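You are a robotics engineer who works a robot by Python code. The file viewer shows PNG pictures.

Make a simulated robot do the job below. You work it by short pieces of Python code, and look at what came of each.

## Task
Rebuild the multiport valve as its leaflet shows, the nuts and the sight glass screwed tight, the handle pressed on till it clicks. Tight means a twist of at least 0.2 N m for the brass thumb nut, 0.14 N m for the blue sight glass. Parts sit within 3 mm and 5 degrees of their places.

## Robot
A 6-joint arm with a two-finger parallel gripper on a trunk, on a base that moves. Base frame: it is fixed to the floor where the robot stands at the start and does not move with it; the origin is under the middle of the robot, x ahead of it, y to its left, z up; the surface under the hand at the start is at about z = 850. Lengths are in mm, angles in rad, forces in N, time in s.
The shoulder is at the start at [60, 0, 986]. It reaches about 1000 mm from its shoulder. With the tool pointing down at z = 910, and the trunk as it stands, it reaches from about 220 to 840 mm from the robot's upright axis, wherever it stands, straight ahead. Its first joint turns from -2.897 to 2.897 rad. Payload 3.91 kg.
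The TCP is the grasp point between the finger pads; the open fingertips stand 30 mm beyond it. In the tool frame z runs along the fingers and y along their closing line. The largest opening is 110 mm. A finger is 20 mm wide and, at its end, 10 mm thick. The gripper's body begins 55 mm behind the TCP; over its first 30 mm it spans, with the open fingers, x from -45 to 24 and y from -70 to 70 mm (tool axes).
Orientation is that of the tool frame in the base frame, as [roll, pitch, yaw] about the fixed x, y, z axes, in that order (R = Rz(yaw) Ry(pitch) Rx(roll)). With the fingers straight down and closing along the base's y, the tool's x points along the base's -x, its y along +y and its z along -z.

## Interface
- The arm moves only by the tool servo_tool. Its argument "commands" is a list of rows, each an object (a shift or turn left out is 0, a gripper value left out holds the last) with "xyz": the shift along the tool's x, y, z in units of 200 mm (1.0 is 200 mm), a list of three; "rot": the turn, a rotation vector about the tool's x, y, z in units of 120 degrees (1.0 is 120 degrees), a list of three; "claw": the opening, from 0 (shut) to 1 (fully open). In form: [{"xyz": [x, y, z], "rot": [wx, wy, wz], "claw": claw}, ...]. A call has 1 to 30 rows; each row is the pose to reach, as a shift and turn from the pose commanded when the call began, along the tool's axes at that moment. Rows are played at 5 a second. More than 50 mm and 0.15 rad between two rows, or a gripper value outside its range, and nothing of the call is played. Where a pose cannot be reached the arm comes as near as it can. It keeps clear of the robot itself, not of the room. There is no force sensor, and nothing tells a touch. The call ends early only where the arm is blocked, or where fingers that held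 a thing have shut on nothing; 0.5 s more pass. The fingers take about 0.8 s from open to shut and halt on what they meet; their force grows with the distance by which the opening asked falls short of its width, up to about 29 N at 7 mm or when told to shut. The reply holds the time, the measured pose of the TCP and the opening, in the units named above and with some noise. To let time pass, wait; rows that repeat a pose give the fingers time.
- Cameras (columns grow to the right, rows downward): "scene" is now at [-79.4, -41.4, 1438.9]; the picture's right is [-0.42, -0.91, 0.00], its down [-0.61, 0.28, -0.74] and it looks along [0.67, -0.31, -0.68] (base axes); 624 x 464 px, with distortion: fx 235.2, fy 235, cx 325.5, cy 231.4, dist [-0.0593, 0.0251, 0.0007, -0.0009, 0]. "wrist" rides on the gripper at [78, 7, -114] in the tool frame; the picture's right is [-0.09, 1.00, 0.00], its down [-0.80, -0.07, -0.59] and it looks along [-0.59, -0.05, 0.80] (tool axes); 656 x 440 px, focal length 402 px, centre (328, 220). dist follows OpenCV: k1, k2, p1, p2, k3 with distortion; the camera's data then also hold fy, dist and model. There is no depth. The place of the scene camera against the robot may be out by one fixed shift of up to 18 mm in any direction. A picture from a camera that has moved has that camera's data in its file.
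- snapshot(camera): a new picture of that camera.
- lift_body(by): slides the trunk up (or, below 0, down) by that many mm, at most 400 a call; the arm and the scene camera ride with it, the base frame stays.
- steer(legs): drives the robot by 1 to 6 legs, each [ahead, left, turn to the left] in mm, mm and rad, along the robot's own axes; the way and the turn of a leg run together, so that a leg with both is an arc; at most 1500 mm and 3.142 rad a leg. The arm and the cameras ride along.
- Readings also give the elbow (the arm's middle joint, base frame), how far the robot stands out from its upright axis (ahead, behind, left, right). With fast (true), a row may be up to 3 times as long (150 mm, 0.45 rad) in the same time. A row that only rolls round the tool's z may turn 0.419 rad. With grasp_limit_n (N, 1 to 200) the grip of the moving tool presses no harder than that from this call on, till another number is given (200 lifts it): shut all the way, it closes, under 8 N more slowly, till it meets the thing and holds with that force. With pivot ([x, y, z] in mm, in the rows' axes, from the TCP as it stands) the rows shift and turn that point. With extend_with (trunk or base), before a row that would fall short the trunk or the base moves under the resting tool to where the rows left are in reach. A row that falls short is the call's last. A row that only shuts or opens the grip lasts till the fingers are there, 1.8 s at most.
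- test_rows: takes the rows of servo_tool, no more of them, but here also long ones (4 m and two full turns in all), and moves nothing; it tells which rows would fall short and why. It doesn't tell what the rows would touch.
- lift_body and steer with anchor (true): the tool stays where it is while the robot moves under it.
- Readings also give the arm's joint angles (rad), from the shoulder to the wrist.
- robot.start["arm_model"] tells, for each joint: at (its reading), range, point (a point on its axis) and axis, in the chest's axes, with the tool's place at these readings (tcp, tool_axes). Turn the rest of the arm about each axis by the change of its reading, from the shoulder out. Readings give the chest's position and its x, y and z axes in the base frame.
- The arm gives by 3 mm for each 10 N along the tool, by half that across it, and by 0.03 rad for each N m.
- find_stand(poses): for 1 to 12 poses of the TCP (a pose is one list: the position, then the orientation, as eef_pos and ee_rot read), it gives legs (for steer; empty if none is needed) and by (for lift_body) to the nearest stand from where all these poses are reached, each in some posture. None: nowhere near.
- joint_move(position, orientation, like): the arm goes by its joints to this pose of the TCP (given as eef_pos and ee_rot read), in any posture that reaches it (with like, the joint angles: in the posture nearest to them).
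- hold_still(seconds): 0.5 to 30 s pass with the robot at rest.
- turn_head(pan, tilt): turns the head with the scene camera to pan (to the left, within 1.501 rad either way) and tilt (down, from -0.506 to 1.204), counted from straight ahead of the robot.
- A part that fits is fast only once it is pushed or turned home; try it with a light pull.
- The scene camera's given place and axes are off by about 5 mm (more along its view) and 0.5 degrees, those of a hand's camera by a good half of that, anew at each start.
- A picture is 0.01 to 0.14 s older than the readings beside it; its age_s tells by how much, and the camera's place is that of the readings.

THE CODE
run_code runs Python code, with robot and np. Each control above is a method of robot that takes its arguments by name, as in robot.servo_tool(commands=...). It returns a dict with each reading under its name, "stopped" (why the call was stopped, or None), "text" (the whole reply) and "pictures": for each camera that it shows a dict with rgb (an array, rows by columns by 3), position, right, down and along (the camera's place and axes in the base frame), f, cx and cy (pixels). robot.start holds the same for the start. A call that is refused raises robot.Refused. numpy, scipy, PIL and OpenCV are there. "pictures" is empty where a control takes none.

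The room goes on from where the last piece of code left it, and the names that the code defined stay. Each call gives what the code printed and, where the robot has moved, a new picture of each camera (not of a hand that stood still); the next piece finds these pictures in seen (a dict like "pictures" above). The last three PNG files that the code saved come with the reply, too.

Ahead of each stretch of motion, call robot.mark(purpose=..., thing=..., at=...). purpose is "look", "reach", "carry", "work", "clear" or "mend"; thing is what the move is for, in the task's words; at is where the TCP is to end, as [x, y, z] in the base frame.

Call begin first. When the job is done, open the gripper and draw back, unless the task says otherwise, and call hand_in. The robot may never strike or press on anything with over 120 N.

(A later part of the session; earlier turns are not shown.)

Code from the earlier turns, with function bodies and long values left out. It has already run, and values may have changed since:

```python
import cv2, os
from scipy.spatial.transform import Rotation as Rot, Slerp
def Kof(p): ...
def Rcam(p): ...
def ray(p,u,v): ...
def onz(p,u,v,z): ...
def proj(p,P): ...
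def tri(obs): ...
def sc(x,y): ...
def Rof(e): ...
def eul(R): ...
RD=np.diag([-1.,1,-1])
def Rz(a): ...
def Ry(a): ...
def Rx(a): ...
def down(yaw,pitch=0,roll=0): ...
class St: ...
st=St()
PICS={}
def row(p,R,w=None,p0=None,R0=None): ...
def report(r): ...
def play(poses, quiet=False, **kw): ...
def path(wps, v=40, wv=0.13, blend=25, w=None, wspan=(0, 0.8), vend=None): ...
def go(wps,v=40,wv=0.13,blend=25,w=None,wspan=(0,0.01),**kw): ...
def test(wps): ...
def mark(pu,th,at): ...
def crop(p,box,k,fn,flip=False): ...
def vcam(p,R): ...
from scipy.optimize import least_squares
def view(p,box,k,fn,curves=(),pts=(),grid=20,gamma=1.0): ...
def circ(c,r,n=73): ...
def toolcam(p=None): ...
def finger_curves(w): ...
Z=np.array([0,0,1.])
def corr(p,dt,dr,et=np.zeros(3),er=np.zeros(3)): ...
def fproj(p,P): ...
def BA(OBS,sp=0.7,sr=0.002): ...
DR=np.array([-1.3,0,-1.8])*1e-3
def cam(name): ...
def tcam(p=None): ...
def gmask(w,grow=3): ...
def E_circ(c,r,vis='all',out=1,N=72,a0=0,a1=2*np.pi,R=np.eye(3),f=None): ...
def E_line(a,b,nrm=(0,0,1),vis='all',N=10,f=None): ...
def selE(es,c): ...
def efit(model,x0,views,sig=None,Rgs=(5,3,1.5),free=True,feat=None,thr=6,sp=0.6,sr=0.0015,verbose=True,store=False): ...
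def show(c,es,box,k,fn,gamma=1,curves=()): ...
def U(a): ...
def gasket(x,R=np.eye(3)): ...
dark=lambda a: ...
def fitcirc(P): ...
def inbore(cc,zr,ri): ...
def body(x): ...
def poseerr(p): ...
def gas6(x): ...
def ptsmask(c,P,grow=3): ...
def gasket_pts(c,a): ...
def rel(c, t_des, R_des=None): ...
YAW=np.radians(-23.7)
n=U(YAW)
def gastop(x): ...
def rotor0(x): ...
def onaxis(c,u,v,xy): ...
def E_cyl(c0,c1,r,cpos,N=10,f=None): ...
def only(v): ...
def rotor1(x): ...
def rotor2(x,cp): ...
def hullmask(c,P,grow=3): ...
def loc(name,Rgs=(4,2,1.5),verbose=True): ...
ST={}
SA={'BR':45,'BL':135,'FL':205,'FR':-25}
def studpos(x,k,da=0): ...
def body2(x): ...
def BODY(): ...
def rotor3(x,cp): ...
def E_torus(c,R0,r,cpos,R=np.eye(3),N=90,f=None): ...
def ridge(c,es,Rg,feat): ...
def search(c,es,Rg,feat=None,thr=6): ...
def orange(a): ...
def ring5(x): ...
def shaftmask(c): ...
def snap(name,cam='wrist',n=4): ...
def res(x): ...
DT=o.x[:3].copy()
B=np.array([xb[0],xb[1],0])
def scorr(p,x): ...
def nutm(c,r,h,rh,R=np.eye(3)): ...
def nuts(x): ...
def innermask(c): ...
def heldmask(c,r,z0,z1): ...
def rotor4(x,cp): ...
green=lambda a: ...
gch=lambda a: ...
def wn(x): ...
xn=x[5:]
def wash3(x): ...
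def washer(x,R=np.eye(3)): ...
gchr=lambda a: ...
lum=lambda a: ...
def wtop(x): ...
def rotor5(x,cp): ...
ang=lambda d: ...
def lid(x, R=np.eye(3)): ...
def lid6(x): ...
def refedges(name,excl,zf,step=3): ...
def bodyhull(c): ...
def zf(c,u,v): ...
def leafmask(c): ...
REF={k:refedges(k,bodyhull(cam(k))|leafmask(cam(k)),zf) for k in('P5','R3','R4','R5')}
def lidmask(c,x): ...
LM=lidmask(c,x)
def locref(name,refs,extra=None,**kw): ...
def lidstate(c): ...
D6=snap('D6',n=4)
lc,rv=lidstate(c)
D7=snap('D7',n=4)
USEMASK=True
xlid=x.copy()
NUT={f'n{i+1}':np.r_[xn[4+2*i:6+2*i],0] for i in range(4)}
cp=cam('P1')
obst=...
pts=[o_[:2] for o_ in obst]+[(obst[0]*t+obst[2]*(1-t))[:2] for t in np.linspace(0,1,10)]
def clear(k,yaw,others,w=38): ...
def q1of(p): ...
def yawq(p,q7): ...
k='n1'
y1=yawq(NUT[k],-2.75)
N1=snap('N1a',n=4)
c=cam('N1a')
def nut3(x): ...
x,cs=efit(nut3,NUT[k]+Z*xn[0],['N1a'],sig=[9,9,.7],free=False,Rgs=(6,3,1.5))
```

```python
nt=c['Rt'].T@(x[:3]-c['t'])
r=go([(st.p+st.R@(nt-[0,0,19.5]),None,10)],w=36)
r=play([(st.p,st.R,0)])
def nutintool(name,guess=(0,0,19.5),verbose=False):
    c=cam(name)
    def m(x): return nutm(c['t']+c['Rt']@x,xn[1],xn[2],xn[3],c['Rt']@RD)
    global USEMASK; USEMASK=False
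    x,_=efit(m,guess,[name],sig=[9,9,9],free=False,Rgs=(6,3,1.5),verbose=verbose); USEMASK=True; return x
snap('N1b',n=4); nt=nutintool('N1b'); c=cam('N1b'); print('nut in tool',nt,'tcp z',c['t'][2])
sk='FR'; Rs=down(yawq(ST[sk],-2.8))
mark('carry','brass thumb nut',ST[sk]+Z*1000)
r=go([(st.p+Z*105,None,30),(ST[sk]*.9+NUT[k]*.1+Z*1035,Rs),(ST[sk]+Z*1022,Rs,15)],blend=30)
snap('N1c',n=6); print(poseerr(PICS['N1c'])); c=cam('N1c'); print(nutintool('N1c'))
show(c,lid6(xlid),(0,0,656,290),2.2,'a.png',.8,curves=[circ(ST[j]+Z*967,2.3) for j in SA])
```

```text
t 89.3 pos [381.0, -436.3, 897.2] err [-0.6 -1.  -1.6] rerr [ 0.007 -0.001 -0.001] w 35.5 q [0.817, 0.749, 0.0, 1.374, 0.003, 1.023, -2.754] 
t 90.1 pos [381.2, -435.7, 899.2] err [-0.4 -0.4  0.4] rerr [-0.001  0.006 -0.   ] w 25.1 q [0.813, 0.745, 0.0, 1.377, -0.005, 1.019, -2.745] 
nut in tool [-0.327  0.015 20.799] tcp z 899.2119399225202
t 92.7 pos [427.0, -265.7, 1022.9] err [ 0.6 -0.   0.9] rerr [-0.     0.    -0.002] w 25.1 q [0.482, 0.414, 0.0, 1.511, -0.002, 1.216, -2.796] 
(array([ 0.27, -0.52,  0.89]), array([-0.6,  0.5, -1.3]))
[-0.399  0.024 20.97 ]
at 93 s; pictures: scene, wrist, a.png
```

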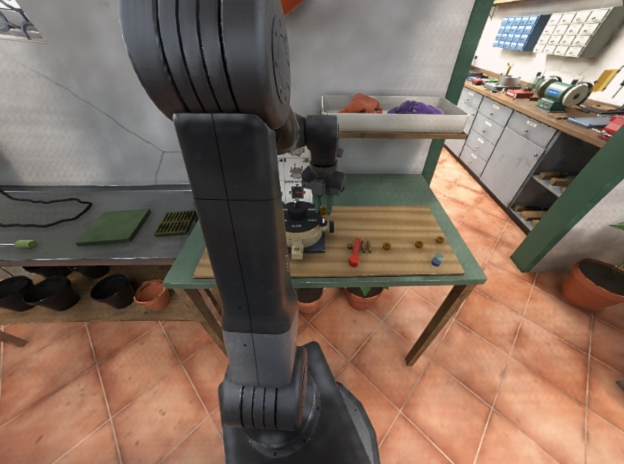

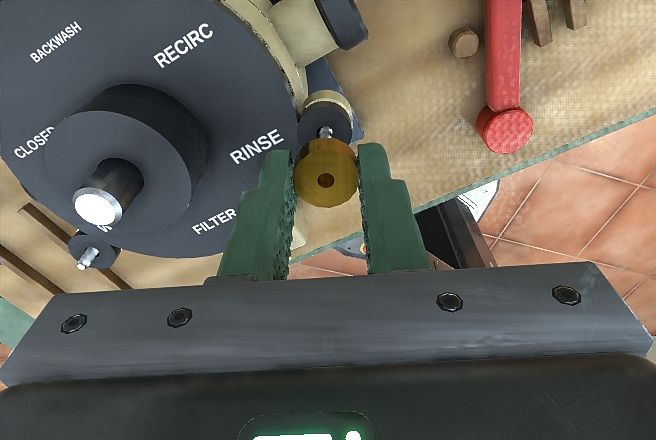

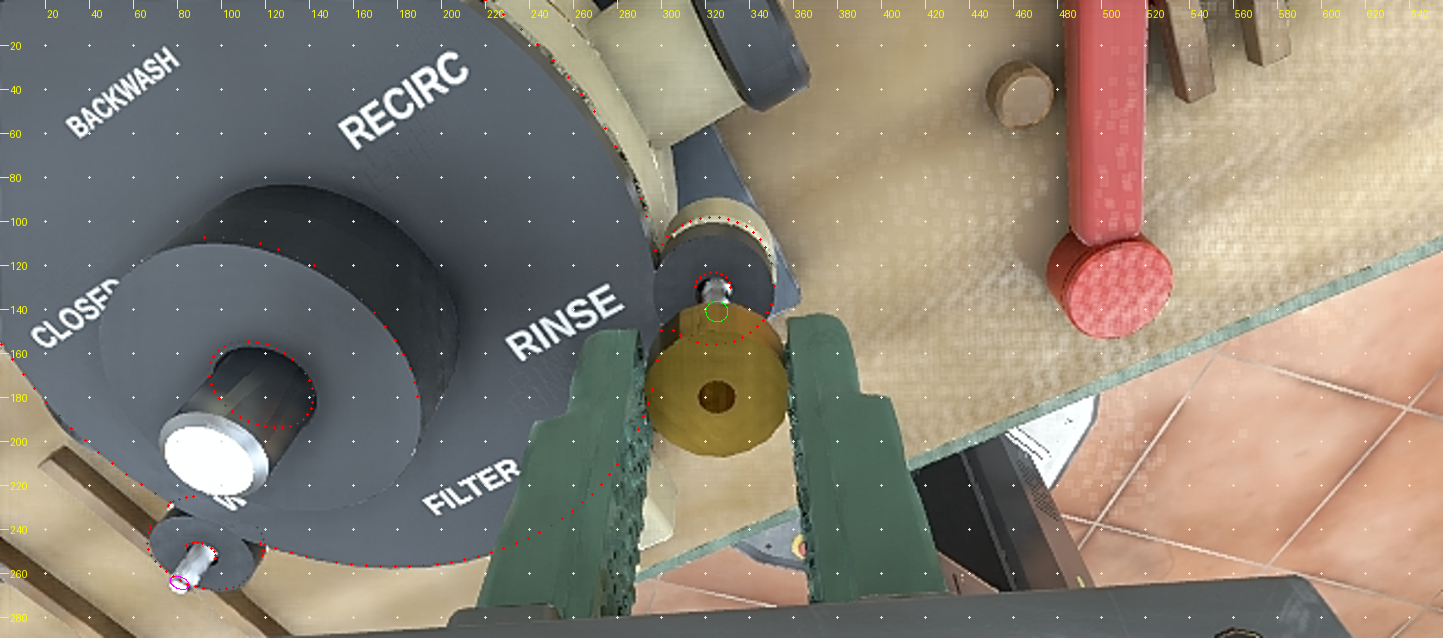

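```python
def studs(cps,x,keys=SA,z0=956):
    es=[]
    for i,j in enumerate(SA):
        if j not in keys: continue
        s_=ST[j]+[x[2+2*i],x[3+2*i],0]
        for cp in cps: es+=E_cyl(s_+Z*z0,s_+Z*964.5,x[0],cp,N=8)
        es.append(E_circ(s_+Z*x[1],x[0],'back',N=20))
    return es
vs=['P6','P5','R5','G6','O5','A4','A5','A6','A7']; cps=[cam(v)['position'] for v in vs]
USEMASK=False
xs,cs=efit(lambda x:studs(cps,x,z0=948),np.r_[3.1,965.8,np.zeros(8)],vs,free=False,Rgs=(2,1.5,1),thr=5)
USEMASK=True
NM=heldmask(c,13,20.5,32)
PICS['N1c']['mask']=NM|hullmask(c,np.vstack([circ(B+Z*986,10.5),circ(B+Z*1011,10.5)])); del PICS['D7']['mask']
vs=['D7','N1c']; cps=[cam(v)['position'] for v in vs]
x,cs=efit(lambda x:lid6(np.r_[x,0,0])+studs(cps,xs),xlid[:4],vs,sig=[2,2,.3,.3],Rgs=(4,2,1.5),store=True,sp=.5)
xlid=np.r_[x,0,0]; c=cs[1]
nt=np.array([-.35,0,20.9]); nb=c['t']+c['Rt']@(nt+[0,0,16]); print('nut bottom',nb,nb[:2]-ST[sk][:2]-xs[8:10])
show(c,lid6(xlid)+studs(cps,xs),(40,60,400,290),4,'a.png',.8)
```

```text
x  [  2.924 966.8    -0.116   0.329  -0.194  -0.034   0.308  -0.128   0.209  -0.106]
sd [0.016 0.106 0.093 0.166 0.102 0.052 0.079 0.052 0.022 0.069]
  P6 50 med 0.24 [0. 0. 0.] [0. 0. 0.]
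  P5 57 med 0.18 [0. 0. 0.] [0. 0. 0.]
  R5 73 med 0.24 [0. 0. 0.] [0. 0. 0.]
  G6 52 med 0.3 [0. 0. 0.] [0. 0. 0.]
  O5 23 med 0.21 [0. 0. 0.] [0. 0. 0.]
  A4 65 med 0.34 [0. 0. 0.] [0. 0. 0.]
  A5 69 med 0.22 [0. 0. 0.] [0. 0. 0.]
  A6 50 med 0.29 [0. 0. 0.] [0. 0. 0.]
  A7 56 med 0.32 [0. 0. 0.] [0. 0. 0.]
x  [ 492.453 -206.462  953.905  -23.657]
sd [0.05  0.063 0.108 0.035]
  D7 184 med 0.18 [-0.07 -0.6   0.09] [-1.7  0.9 -0.5]
  N1c 141 med 0.17 [ 0.7  -0.92 -0.07] [1.  0.8 0.3]
nut bottom [ 427.107 -266.86   985.919] [ 0.476 -1.058]
at 93 s; pictures: a.png
```

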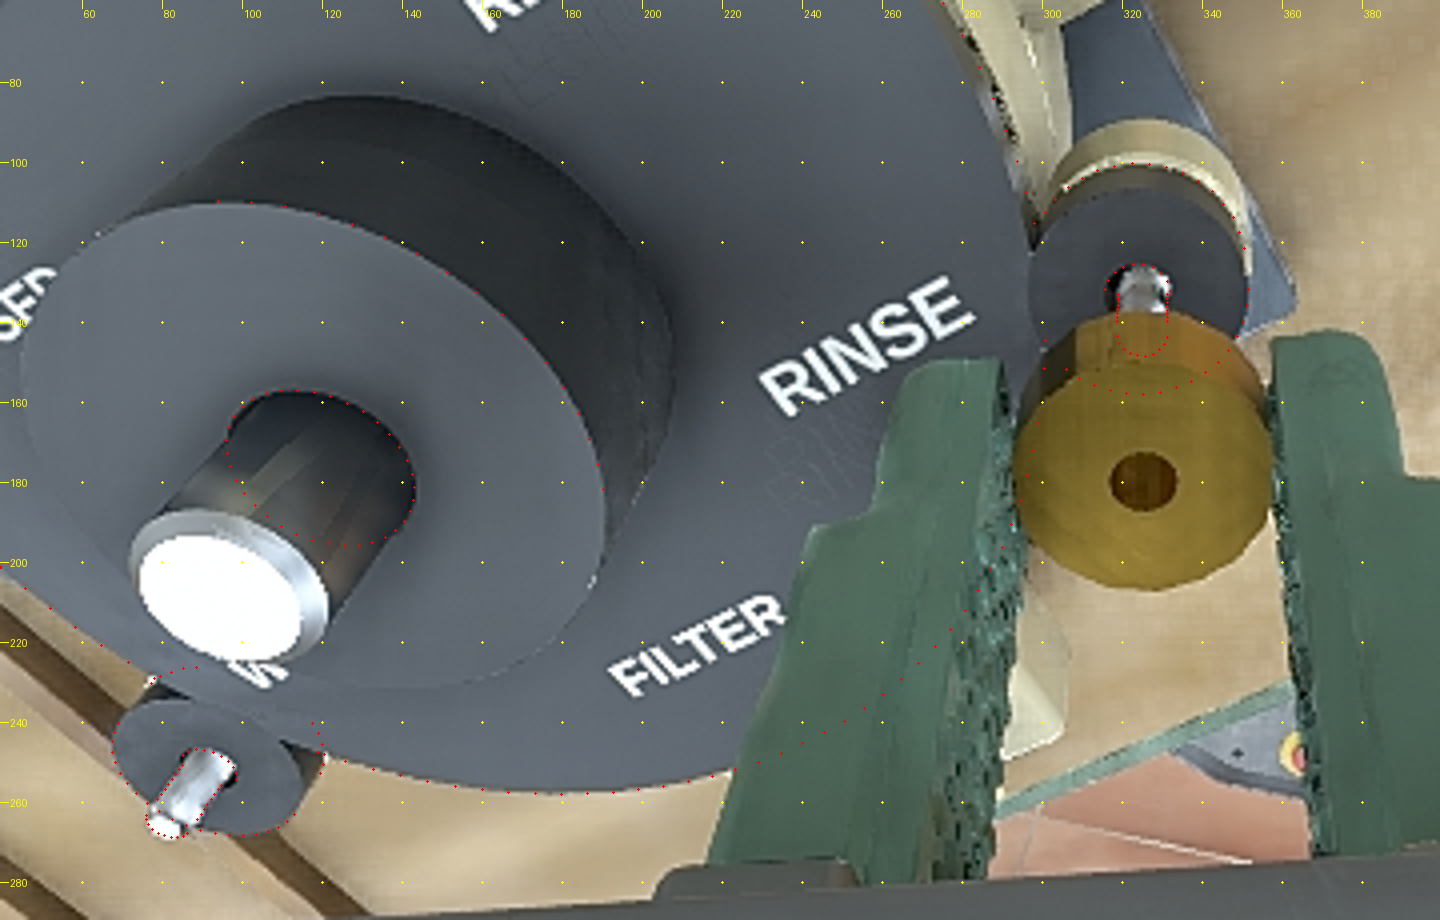

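```python
for i,j in enumerate(SA): ST[j]=ST[j]+[xs[2+2*i],xs[3+2*i],0]
xs[2:]=0
def textedges(name):
    c=cam(name); keep=hullmask(c,circ(xlid[:3],72),1)&~hullmask(c,np.vstack([circ(xlid[:3],31),circ(xlid[:3]+Z*33,31)]))&~hullmask(c,np.vstack([circ(B+Z*986,10.5),circ(B+Z*1011,10.5)]))
    return refedges(name,~keep,lambda c,u,v:xlid[2],step=6)
def occl(P,c_):
    o=c_['position']; ok=np.ones(len(P),bool)
    for z,r_ in [(z,32) for z in(955,962,970,978,986.5)]+[(z,12) for z in(993,1000,1006,1012)]:
        t=(z-P[:,2])/(o[2]-P[:,2]); Q=P+(o-P)*t[:,None]; ok&=(np.linalg.norm(Q[:,:2]-B[:2],axis=1)>r_)|(t<=0.005)
    return ok
TXT=[dict(textedges(v),f=occl) for v in('N1c','D7')]; print([len(t['P']) for t in TXT])
DONE=[]
def loclid(name,held=None,verbose=True):
    c=cam(name); m=hullmask(c,np.vstack([circ(B+Z*986,10.5),circ(B+Z*1011,10.5)]))
    if held is not None: m|=held
    for j in DONE: m|=hullmask(c,np.vstack([circ(ST[j]+Z*958,13.5),circ(ST[j]+Z*972,13.5)]))
    PICS[name]['mask']=m
    es=lid6(xlid); efit(lambda x:es,[0.],[name],sig=[1],thr=3,Rgs=(4,2),store=True,sp=.5,verbose=False)
    es=es+TXT; _,cs=efit(lambda x:es,[0.],[name],sig=[1],thr=3,Rgs=(1,),store=True,sp=.5,verbose=False)
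    c=cs[0]; i,uv,nr=search(c,es,1); P=np.vstack([e['P'] for e in es])
    if verbose: print(name,'edges',len(i),'med',np.median(np.abs(((fproj(c,P[i])-uv)*nr).sum(1))).round(2),'corr',PICS[name]['e'][:3].round(2),(PICS[name]['e'][3:]*1e3).round(1))
    return c
def nutstate(c,nt,sk):
    nb=c['t']+c['Rt']@(nt+[0,0,16]); print('nut bottom z %.2f'%nb[2],'off',(nb-ST[sk])[:2].round(2),'cmd err',(c['t']-st.p).round(2),'rot err',(Rot.from_matrix(c['Rt']@st.R.T).as_rotvec()*1e3).round(1)); return nb
d=ST[sk]+Z*971-nb; d[:2]*=.8
r=go([(st.p+d,None,7)])
snap('N1d'); c=loclid('N1d',NM); nb=nutstate(c,nt,sk)
```

```text
[214, 224]
t 93.8 pos [426.1, -264.1, 1007.8] err [0.1 0.7 0.7] rerr [-0.     0.    -0.002] w 25.1 q [0.478, 0.428, 0.0, 1.539, -0.002, 1.175, -2.793] 
N1d edges 368 med 0.13 corr [ 0.7  -0.87 -0.18] [ 1.3 -0.2 -0.1]
nut bottom z 970.51 off [-0.21  1.05] cmd err [ 0.63 -0.19  0.33] rot err [ 0.7  0.4 -1.2]
at 94 s; pictures: scene, wrist
```

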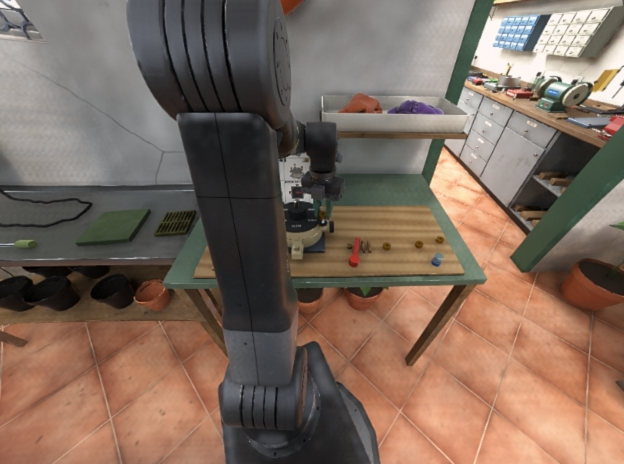

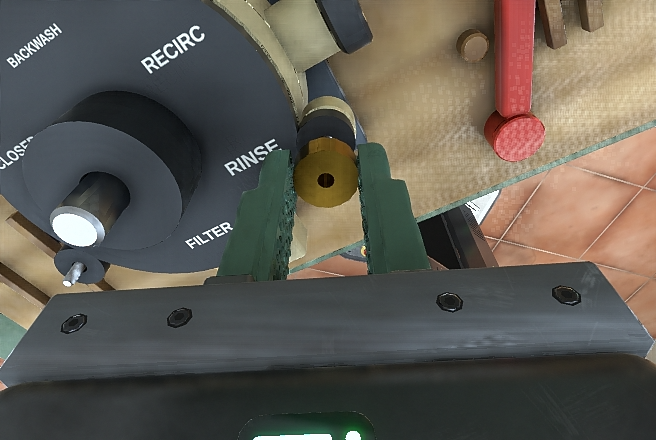

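```python
d=np.array([.15,-.65,0])
r=go([(st.p+d-Z*1,None,1.5),(st.p+d-Z*7,None,2.5)],blend=.5)
snap('N1e'); c=loclid('N1e',NM); nb=nutstate(c,nt,sk); print(nutintool('N1e'))
```

```text
t 94.9 pos [426.2, -265.8, 1001.7] err [ 0.  -0.3  1.6] rerr [-0.     0.    -0.002] w 25.1 q [0.482, 0.438, 0.0, 1.546, -0.002, 1.157, -2.796] 
N1e edges 319 med 0.13 corr [ 0.49 -0.37 -0.41] [ 0.1 -0.7 -0.4]
nut bottom z 963.80 off [-0.32 -0.49] cmd err [ 0.37 -1.05  0.61] rot err [-0.   0.5 -1.2]
[-0.236  0.014 20.716]
at 95 s; pictures: scene, wrist
```

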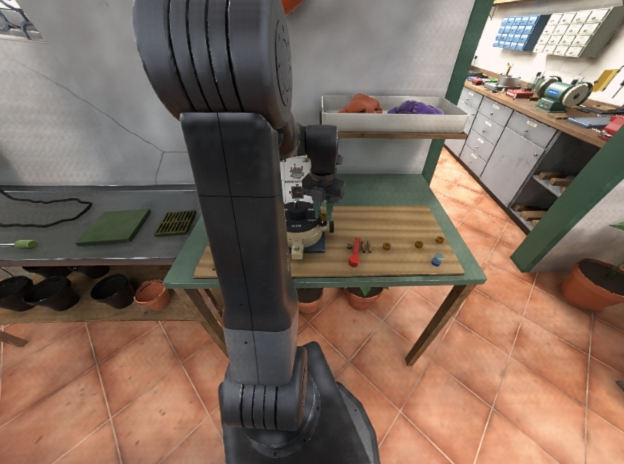

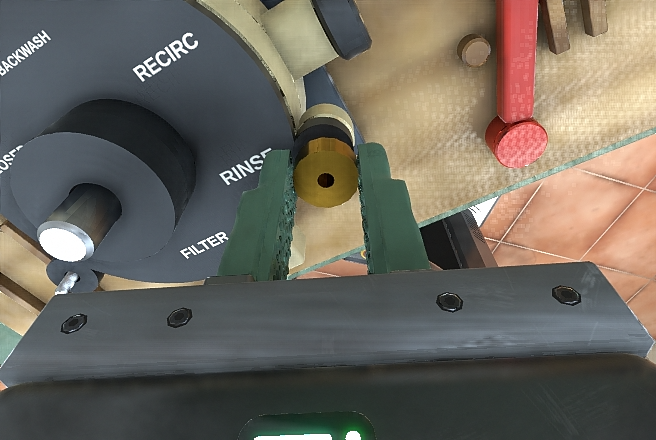

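```python
r=go([(st.p+[.2,.3,-4],None,2)])
snap('N1f'); c=loclid('N1f',NM); nb=nutstate(c,nt,sk); print(nutintool('N1f'))
```

```text
t 96.0 pos [426.3, -265.0, 994.9] err [-0.1  0.2 -1.2] rerr [ 0.001  0.    -0.002] w 25.1 q [0.482, 0.443, 0.0, 1.553, 0.0, 1.145, -2.796] 
N1f edges 291 med 0.17 corr [ 0.07 -0.57  0.78] [-0.5 -0.9 -0.3]
nut bottom z 959.17 off [-0.2   0.14] cmd err [ 0.26 -0.73 -0.01] rot err [ 0.3 -0.3 -1.4]
[-0.156  0.048 20.752]
at 96 s; pictures: scene, wrist
```

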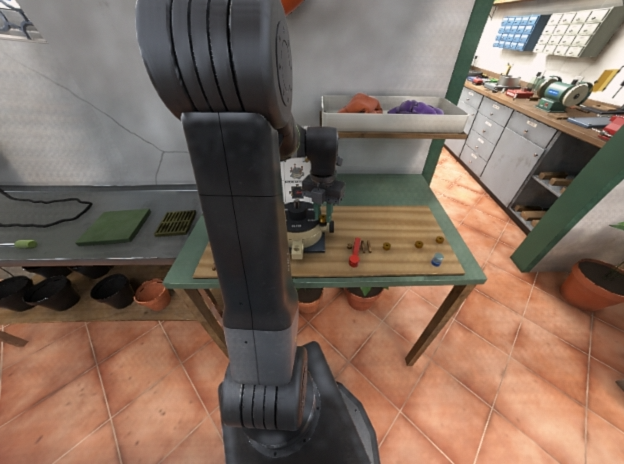

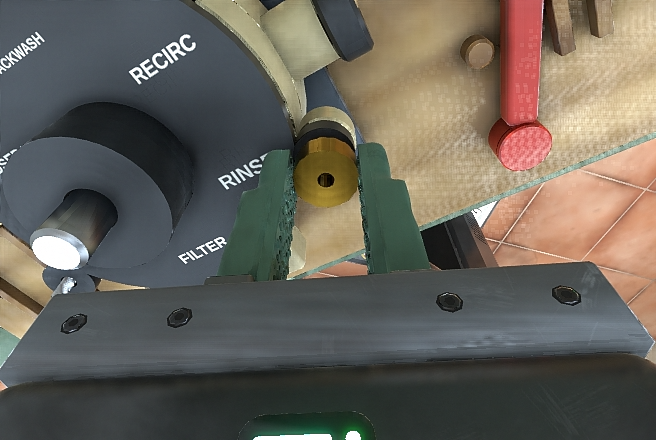

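```python
r=go([(st.p+[0,0,-4],None,2)])
snap('N1g'); c=loclid('N1g',NM); nb=nutstate(c,nt,sk); print(nutintool('N1g'))
view(c,(270,95,390,215),8,'a.png',gamma=.7)
```

```text
t 96.9 pos [426.3, -265.0, 994.9] err [-0.1  0.2  2.8] rerr [-0.001 -0.002 -0.002] w 25.1 q [0.48, 0.443, 0.0, 1.553, -0.002, 1.143, -2.796] 
N1g edges 294 med 0.16 corr [ 0.04 -0.52  0.8 ] [-0.6 -0.7 -0.4]
nut bottom z 959.16 off [-0.2   0.13] cmd err [ 0.22 -0.67  3.98] rot err [-1.7 -1.7 -1.4]
[-0.221  0.06  20.86 ]
at 97 s; pictures: scene, wrist, a.png
```

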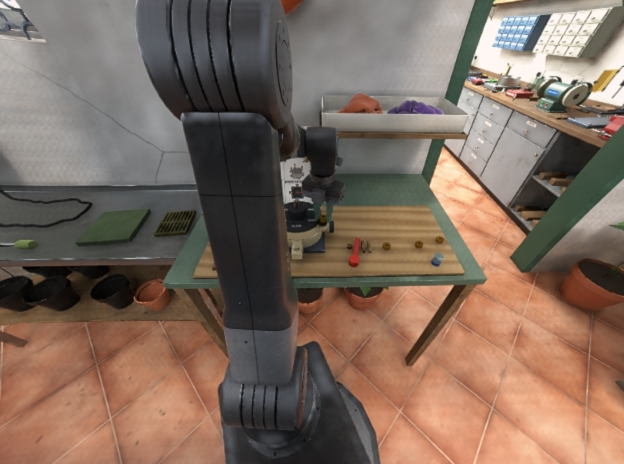

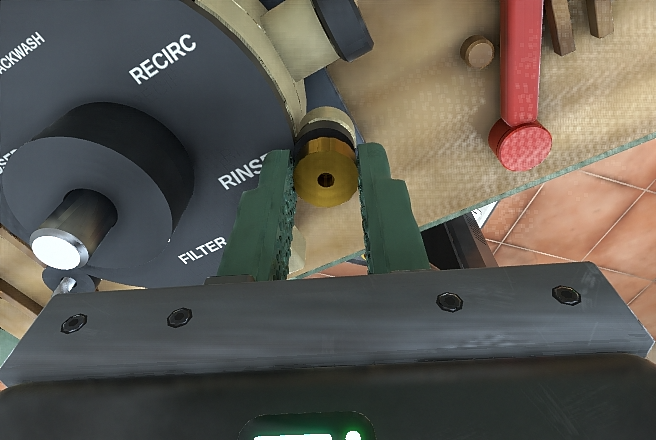

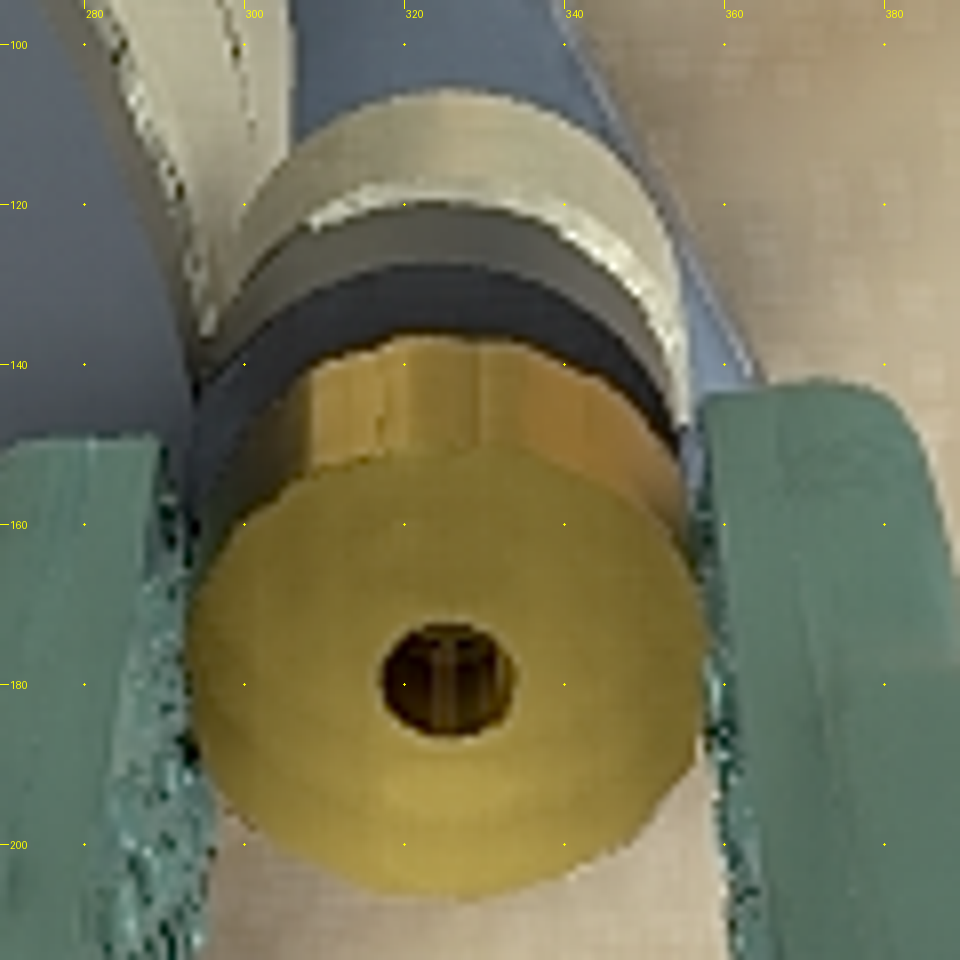

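```python
def spin(a,dz=0,w=None,step=.4,dxy=(0,0),pre=(),post=(),quiet=False,**kw):
    # roll about the tool's z by a (clockwise from above if positive), eased
    L=abs(a)/step; acc=min(1.0,L); n_=int(np.ceil(L+acc)); rows=list(pre)
    sh=st.R.T@np.array([dxy[0],dxy[1],dz])
    for k in range(1,n_+1):
        x=k/n_*(L+acc); f=(x*x/(2*acc) if x<acc else L-(L+acc-x)**2/(2*acc) if x>L else x-acc/2)/L
        d={'xyz':(sh*f/200).tolist(),'rot':[0,0,float(a*f/np.radians(120))]}
        if w is not None: d['claw']=w/110
        rows.append(d)
    for q in post: rows.append(dict(rows[-1],**q))
    r=robot.servo_tool(commands=rows,**kw); st.last=r; st.p=st.p+st.R@sh; st.R=st.R@Rz(a)
    cl=[q['claw'] for q in rows if 'claw' in q]
    if cl: st.w=cl[-1]*110
    if not quiet or r['stopped']: report(r)
    if r['stopped']: print(r['text']); raise RuntimeError('stopped')
    return r
mark('work','brass thumb nut',ST[sk]+Z*991)
r=spin(2.8,grasp_limit_n=20)
snap('N1h'); c=loclid('N1h',NM); nb=nutstate(c,nt,sk); print(nutintool('N1h'))
```

```text
t 98.9 pos [426.1, -264.5, 995.2] err [-0.3  0.7  3.1] rerr [ 0.001 -0.     0.006] w 25.0 q [0.482, 0.443, 0.0, 1.555, 0.0, 1.141, -0.005] 
N1h edges 292 med 0.44 corr [-0.04 -0.06 -0.  ] [-2.3  0.3  4.4]
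nut bottom z 958.53 off [-0.15 -0.06] cmd err [-0.23 -0.43  3.35] rot err [-1.9 -0.3 11.8]
[-0.061  0.009 20.351]
at 99 s; pictures: scene, wrist
```

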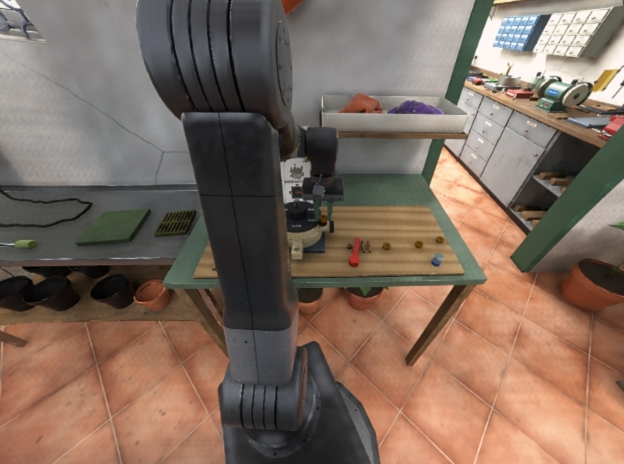

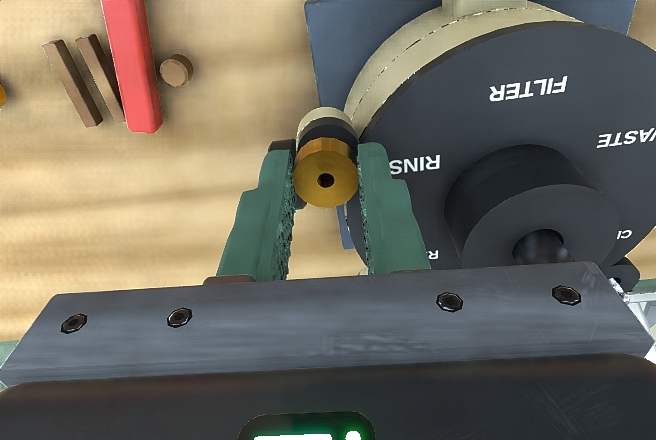

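```python
view(c,(270,95,390,215),8,'a.png',gamma=.7)
show(c,lid6(xlid)+TXT,(280,0,656,290),3.8,'b.png',.7)
print(poseerr(PICS['N1h']),poseerr(PICS['N1g']))
PICS['O5']['mask']=PICS['O5']['mask']
REF['O5']=refedges('O5',bodyhull(cam('O5'))|(np.mgrid[:440,:656][0]>70)&(np.mgrid[:440,:656][1]<60),zf)
c2=locref('N1h',['O5'],extra=[]); nutstate(c2,nt,sk)
```

```text
(array([-0.19, -0.37,  3.35]), array([ 0.3, -0.6,  7.4])) (array([ 0.18, -0.14,  3.18]), array([-1.1, -1.1, -1. ]))
x  [0.]
sd [1.]
  N1h 181 med 0.36 [ 0.62 -0.58 -0.37] [ 0.8 -1.6  0.5]
nut bottom z 958.16 off [ 0.59 -0.46] cmd err [ 0.44 -0.95  2.98] rot err [ 1.2 -2.2  7.8]
at 99 s; pictures: a.png, b.png
```

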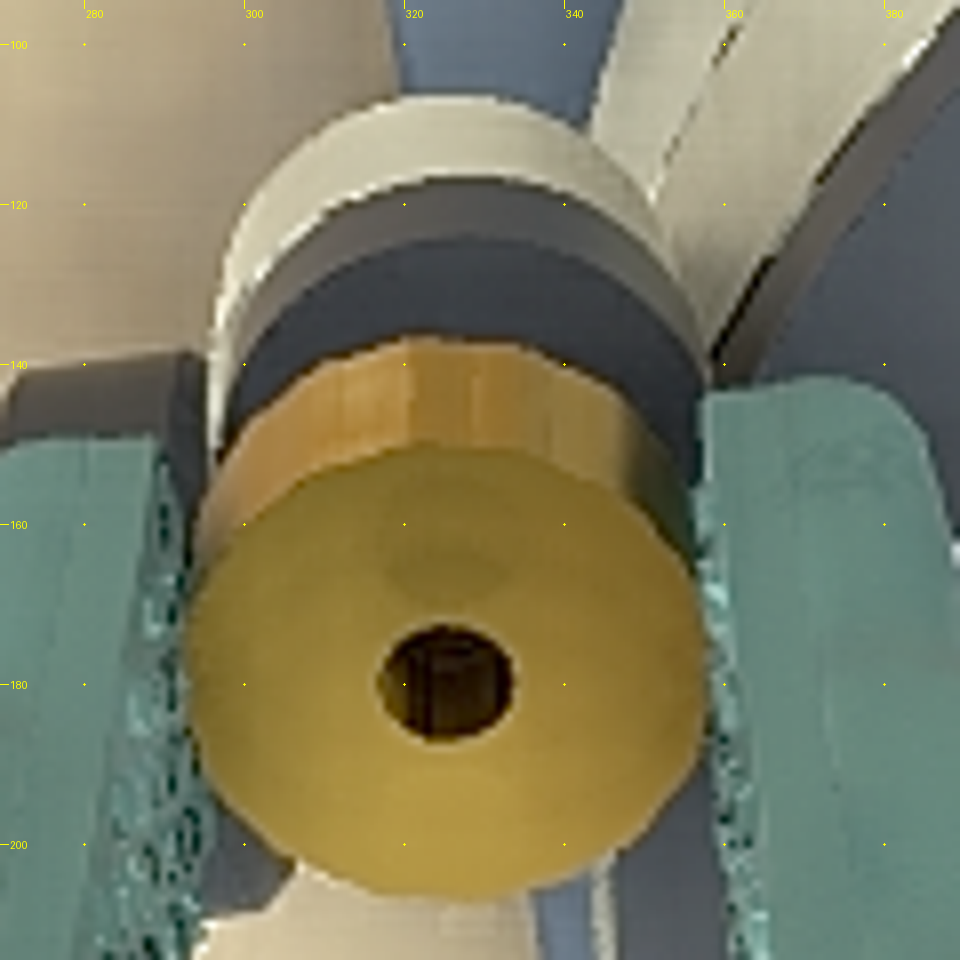

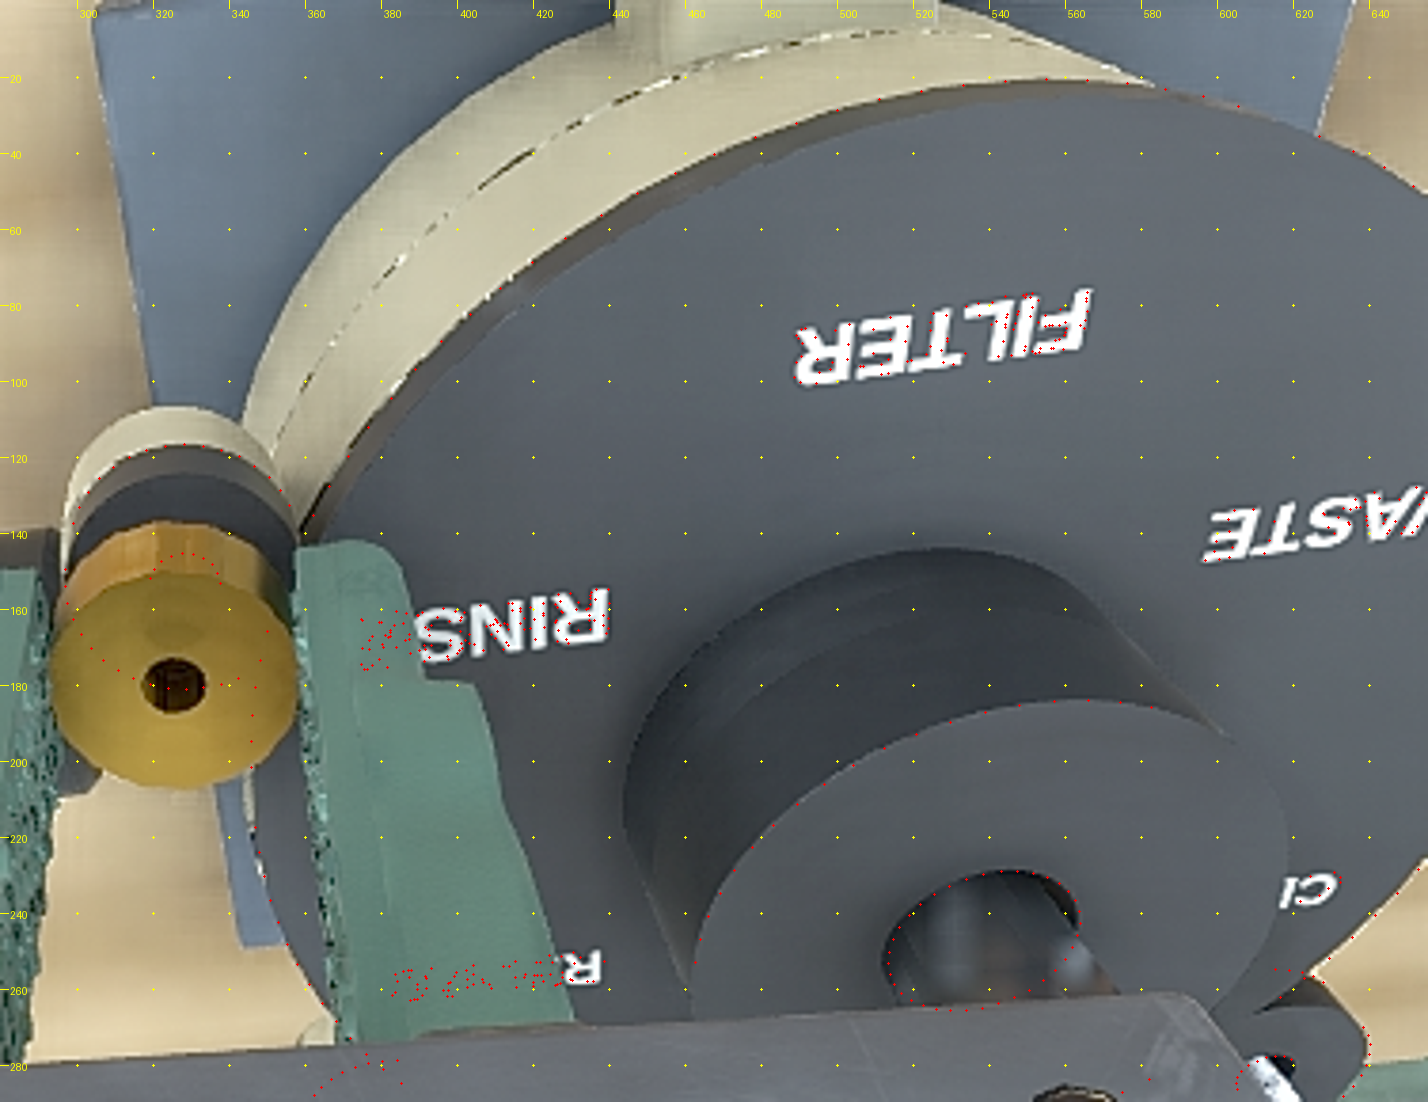

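```python
TX0=TXT; cpos=[cam(v)['position'] for v in('N1c','D7')]
def txt(dz): return [dict(t,P=t['P']+(cp-t['P'])*(dz/(cp[2]-t['P'][:,2]))[:,None]) for t,cp in zip(TX0,cpos)]
x,_=efit(lambda x:txt(x[0]),[.8],['N1c','D7'],free=False,Rgs=(1.5,1,1)); TXT=txt(x[0])
for v in('N1g','N1h'): c=loclid(v,NM); print((c['t']+c['Rt']@(nt+[0,0,16])).round(2),(Rot.from_matrix(c['Rt']@PICS[v]['cR'].T).as_rotvec()*1e3).round(1))
r=spin(2.85)
snap('N1i'); c=loclid('N1i',NM); nb=nutstate(c,nt,sk); print(nutintool('N1i'))
view(c,(270,95,390,215),8,'a.png',gamma=.7)
```

```text
x  [0.651]
sd [0.029]
  N1c 337 med 0.0 [0. 0. 0.] [0. 0. 0.]
  D7 302 med 0.0 [0. 0. 0.] [0. 0. 0.]
N1g edges 313 med 0.08 corr [ 0.07 -0.69  1.05] [ 1.7  0.4 -0.2]
[ 426.42 -265.76  959.41] [ 0.7 -0.7 -1.2]
N1h edges 314 med 0.13 corr [ 0.07 -0.06 -0.07] [-2.3 -0.8  5. ]
[ 426.64 -265.86  958.46] [-2.  -1.4 12.4]
t 101.0 pos [425.9, -264.4, 994.8] err [-0.5  0.8  2.7] rerr [-0.001  0.002  0.006] w 25.0 q [0.482, 0.447, 0.0, 1.553, 0.0, 1.143, 2.847] 
N1i edges 283 med 0.11 corr [ 0.48 -1.    0.09] [ 1.6  0.4 -0.8]
nut bottom z 958.22 off [-0.24  0.04] cmd err [ 0.43 -0.67  3.04] rot err [1.1 2.5 5.5]
[-0.266  0.018 20.795]
at 101 s; pictures: scene, wrist, a.png
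```

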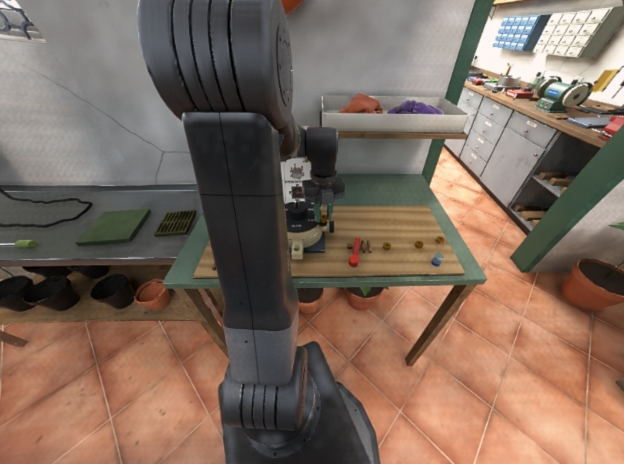

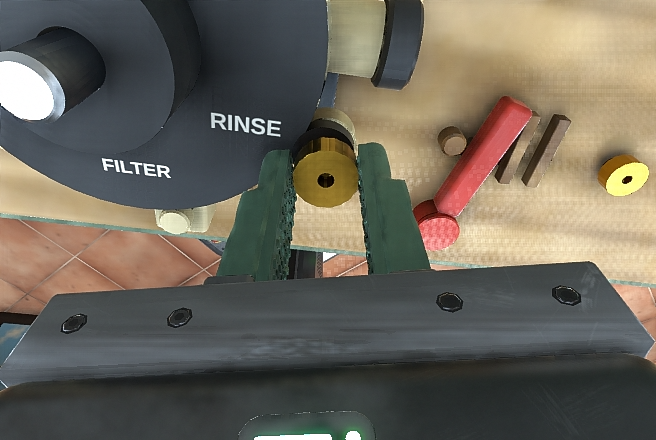

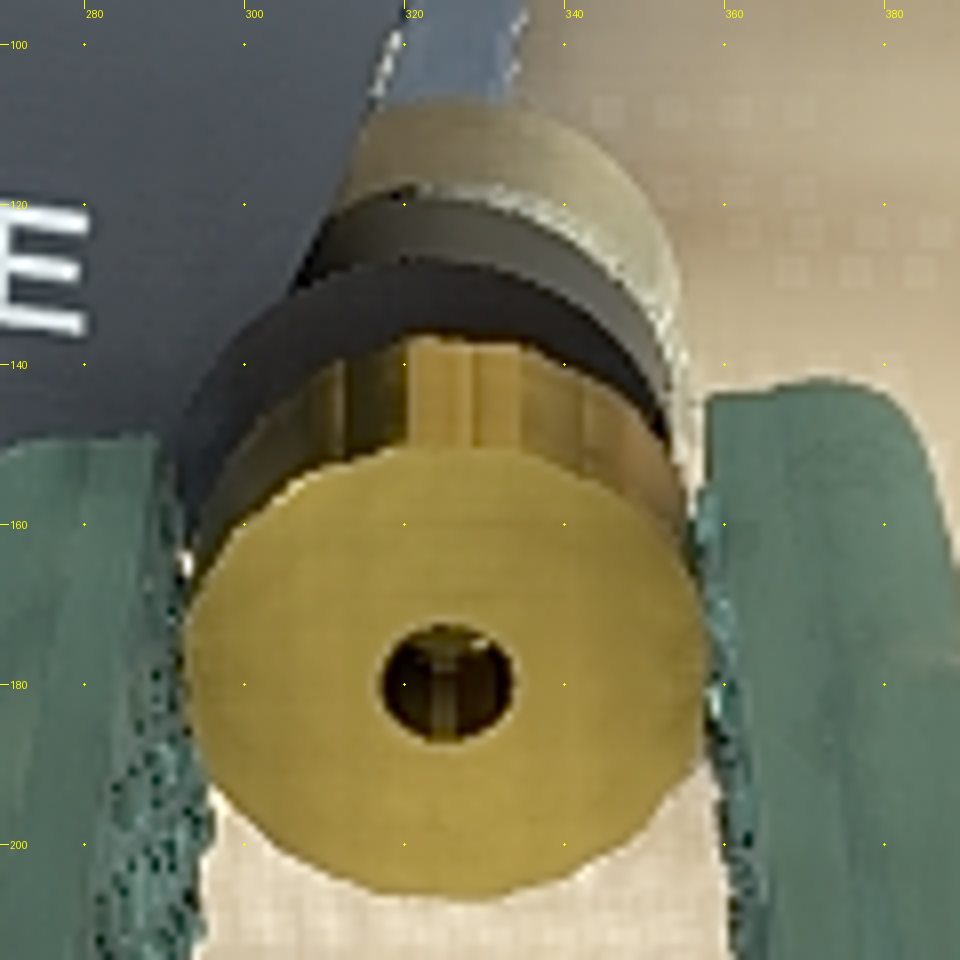

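```python
CNT=[0]
def nutlook(sk,guess,show_=False):
    CNT[0]+=1; nm=f'K{CNT[0]}'; snap(nm,n=3); x=nutintool(nm,guess)
    c=loclid(nm,hullmask(tcam(),np.vstack([circ(x,13),circ(x+[0,0,11],13)])),verbose=False)
    # the nut's top centre is on the stud's axis: use its ray, not its size
    P=c['t']+c['Rt']@x; u,v=fproj(c,P)[0]; Q=onaxis(c,u,v,ST[sk][:2]); xq=c['Rt'].T@(Q-c['t'])
    print(nm,'nut top z %.2f (size) %.2f (ray)'%(P[2],Q[2]),'in tool',x.round(2),xq.round(2),'tcp z %.2f'%c['t'][2],'cmd err',(c['t']-st.p).round(1),'yaw lag',poseerr(PICS[nm])[1][2],'w',st.last['gripper_width'])
    return c,(x+xq)/2,nm
def regrip(sk,depth=19,a=5.65):
    spin(-a,pre=[{'claw':35/110}],quiet=True)
    c,x,nm=nutlook(sk,(0,0,depth))
    d=x-[0,0,depth]; d=d*.8 if np.linalg.norm(d[:2])>.7 or abs(d[2])>2 else d*0
    p1=st.p+st.R@d
    play(([(p1,st.R,0)] if d.any() else [])+[(p1,st.R,0)],quiet=True)
    if st.last['gripper_width']>27: st.last=robot.hold_still(seconds=.5)
def stroke(sk,a=5.65,depth=19):
    r=spin(a,quiet=True); print('q7',r['joint angles'][6]); return nutlook(sk,(0,0,depth))
regrip(sk); c,x,nm=stroke(sk)
view(c,(270,95,390,215),8,'a.png',gamma=.7)
```

```text
K1 nut top z 975.03 (size) 974.60 (ray) in tool [ 0.74 -0.18 16.24] [ 0.48 -0.21 16.66] tcp z 991.27 cmd err [-0.3 -0.5 -0.8] yaw lag 6.1 w 35.3
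q7 2.859
K2 nut top z 973.49 (size) 973.57 (ray) in tool [-0.41  0.07 18.99] [-0.36  0.08 18.91] tcp z 992.48 cmd err [ 0.2 -0.4 -1.6] yaw lag -1.2 w 25.0
at 110 s; pictures: scene, wrist, a.png
```

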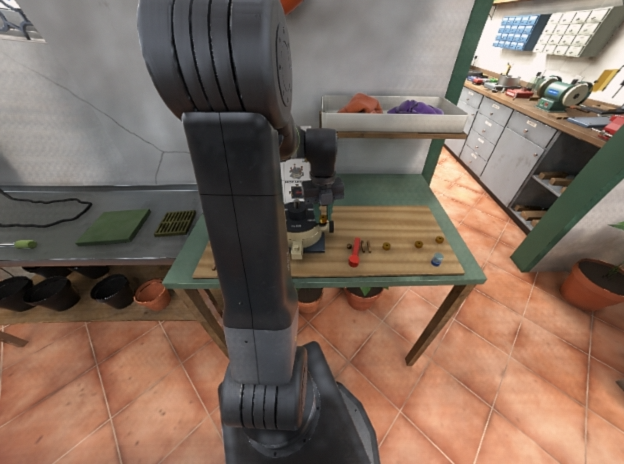

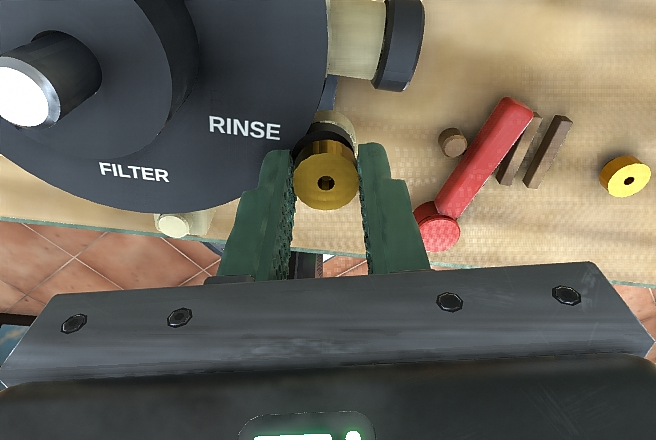

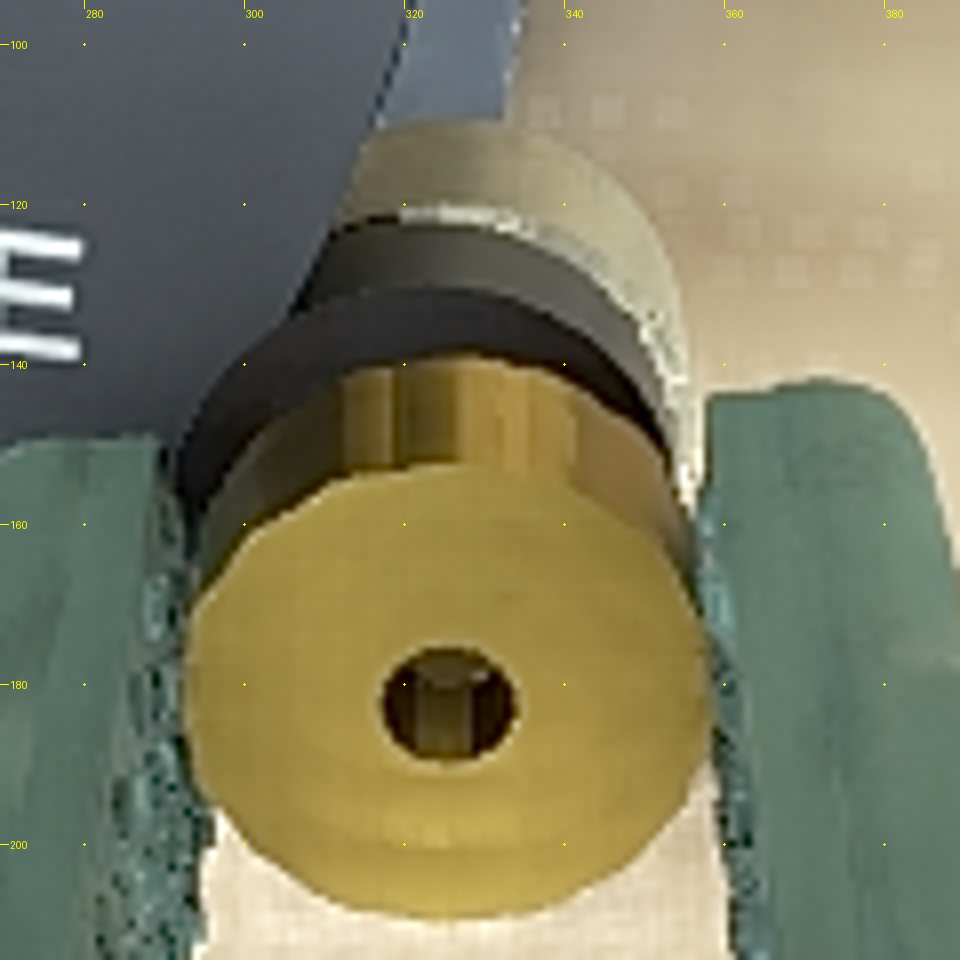

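```python
def dyaw(a,b):
    # turn of the hand between two pictures from nearly the same pose, by tracking the lid and bench
    ca=cam(a); ga,gb=[cv2.cvtColor(PICS[v]['rgb'],cv2.COLOR_RGB2GRAY) for v in(a,b)]
    gb=np.clip(gb*(ga[:250].mean()/gb[:250].mean()),0,255).astype(np.uint8)
    m=~(gmask(PICS[a]['w'],14)|gmask(PICS[b]['w'],14)|hullmask(tcam(),np.vstack([circ([0,0,0],17),circ([0,0,34],17)]),12))
    p0=cv2.goodFeaturesToTrack(ga,250,.01,5,mask=m.astype(np.uint8)); p1,s_,_=cv2.calcOpticalFlowPyrLK(ga,gb,p0,None,winSize=(15,15),maxLevel=2,criteria=(3,50,.001))
    p0=p0[s_[:,0]>0,0];p1=p1[s_[:,0]>0,0]; P=[];Q=[]
    for (u,v),q in zip(p0,p1):
        X=onz(ca,u,v,954)
        if np.linalg.norm(X[:2]-B[:2])>85: X=onz(ca,u,v,868)
        if (X-B)@n>-190: P.append(X);Q.append(q)
    P=np.array(P);Q=np.array(Q); e0=PICS[a].get('e',np.zeros(6))
    o=least_squares(lambda x:np.r_[(fproj(corr(PICS[a],DT,DR,e0[:3]+x[:3],e0[3:]+x[3:]*1e-3),P)-Q).ravel()/.15,x[3:5]/3],np.zeros(6),loss='soft_l1')
    return o.x[5],o.x[:3]
def release(nm,w=35):
    q0=st.last['joint angles']; play([(st.p,st.R,w)],quiet=True); snap(nm+'r',n=3); dy,dt=dyaw(nm,nm+'r'); q1=st.last['joint angles']
    print('release: spring-back %.1f mrad -> %.2f N m'%(-dy,-dy/30),'dq7 %.3f'%(q1[6]+q1[0]-q0[6]-q0[0]),'shift',dt.round(2)); return -dy/30
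def regrip(sk,depth=19,a=5.65,**kw):
    spin(-a,quiet=True)
    c,x,nm=nutlook(sk,(0,0,depth))
    d=x-[0,0,depth]; d=d*.8 if np.linalg.norm(d[:2])>.8 or abs(d[2])>2 else d*0
    p1=st.p+st.R@d
    play(([(p1,st.R,0)] if d.any() else [])+[(p1,st.R,0)],quiet=True,**kw)
    if st.last['gripper_width']>27: st.last=robot.hold_still(seconds=.5)
tq=release(nm); regrip(sk); c,x,nm=stroke(sk); tq=release(nm)
```

```text
release: spring-back 5.4 mrad -> 0.18 N m dq7 0.000 shift [0.88 1.2  2.52]
K3 nut top z 974.26 (size) 973.70 (ray) in tool [-0.11 -0.04 20.27] [-0.44 -0.07 20.83] tcp z 994.53 cmd err [ 0.  -0.8  0.4] yaw lag 7.0 w 35.0
q7 2.85
K4 nut top z 972.78 (size) 972.82 (ray) in tool [-0.04 -0.03 20.38] [-0.02 -0.02 20.34] tcp z 993.16 cmd err [-0.1 -0.5 -1. ] yaw lag -2.7 w 25.0
release: spring-back 0.5 mrad -> 0.02 N m dq7 -0.002 shift [ 0.29 -0.74  0.69]
at 119 s; pictures: scene, wrist
```

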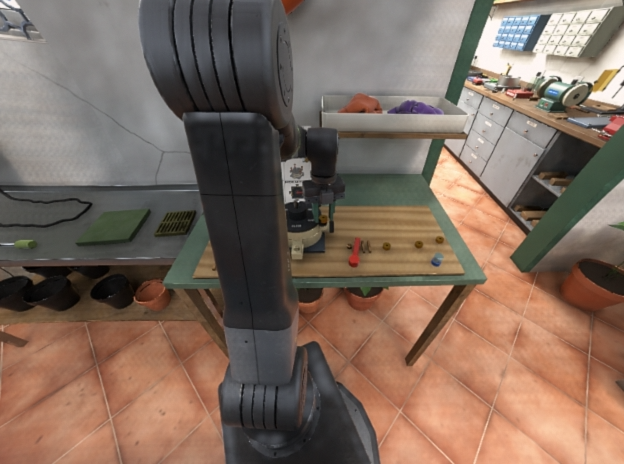

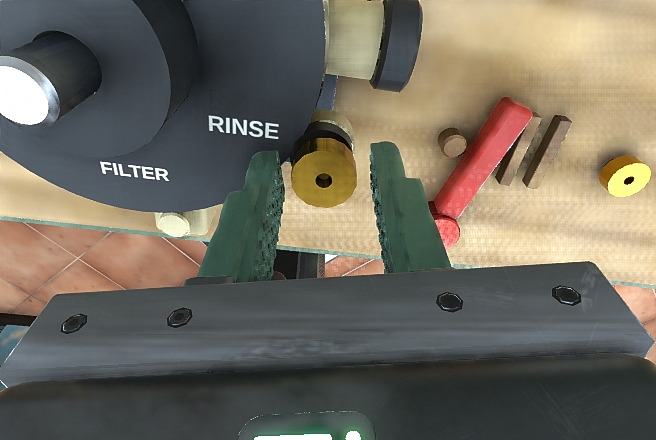

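```python
regrip(sk); c,x,nm=stroke(sk); tq=release(nm)
view(c,(270,95,390,215),8,'a.png',gamma=.7)
```

```text
K5 nut top z 973.23 (size) 972.79 (ray) in tool [-0.43  0.45 20.95] [-0.69  0.43 21.38] tcp z 994.17 cmd err [ 0.7 -0.6  0. ] yaw lag 6.8 w 35.2
q7 2.855
K6 nut top z 971.94 (size) 971.81 (ray) in tool [-0.22 -0.01 19.48] [-0.29 -0.01 19.61] tcp z 991.41 cmd err [ 0.6 -0.5 -1. ] yaw lag -1.6 w 25.0
release: spring-back 0.6 mrad -> 0.02 N m dq7 0.002 shift [0.43 0.84 0.48]
at 128 s; pictures: scene, wrist, a.png
```

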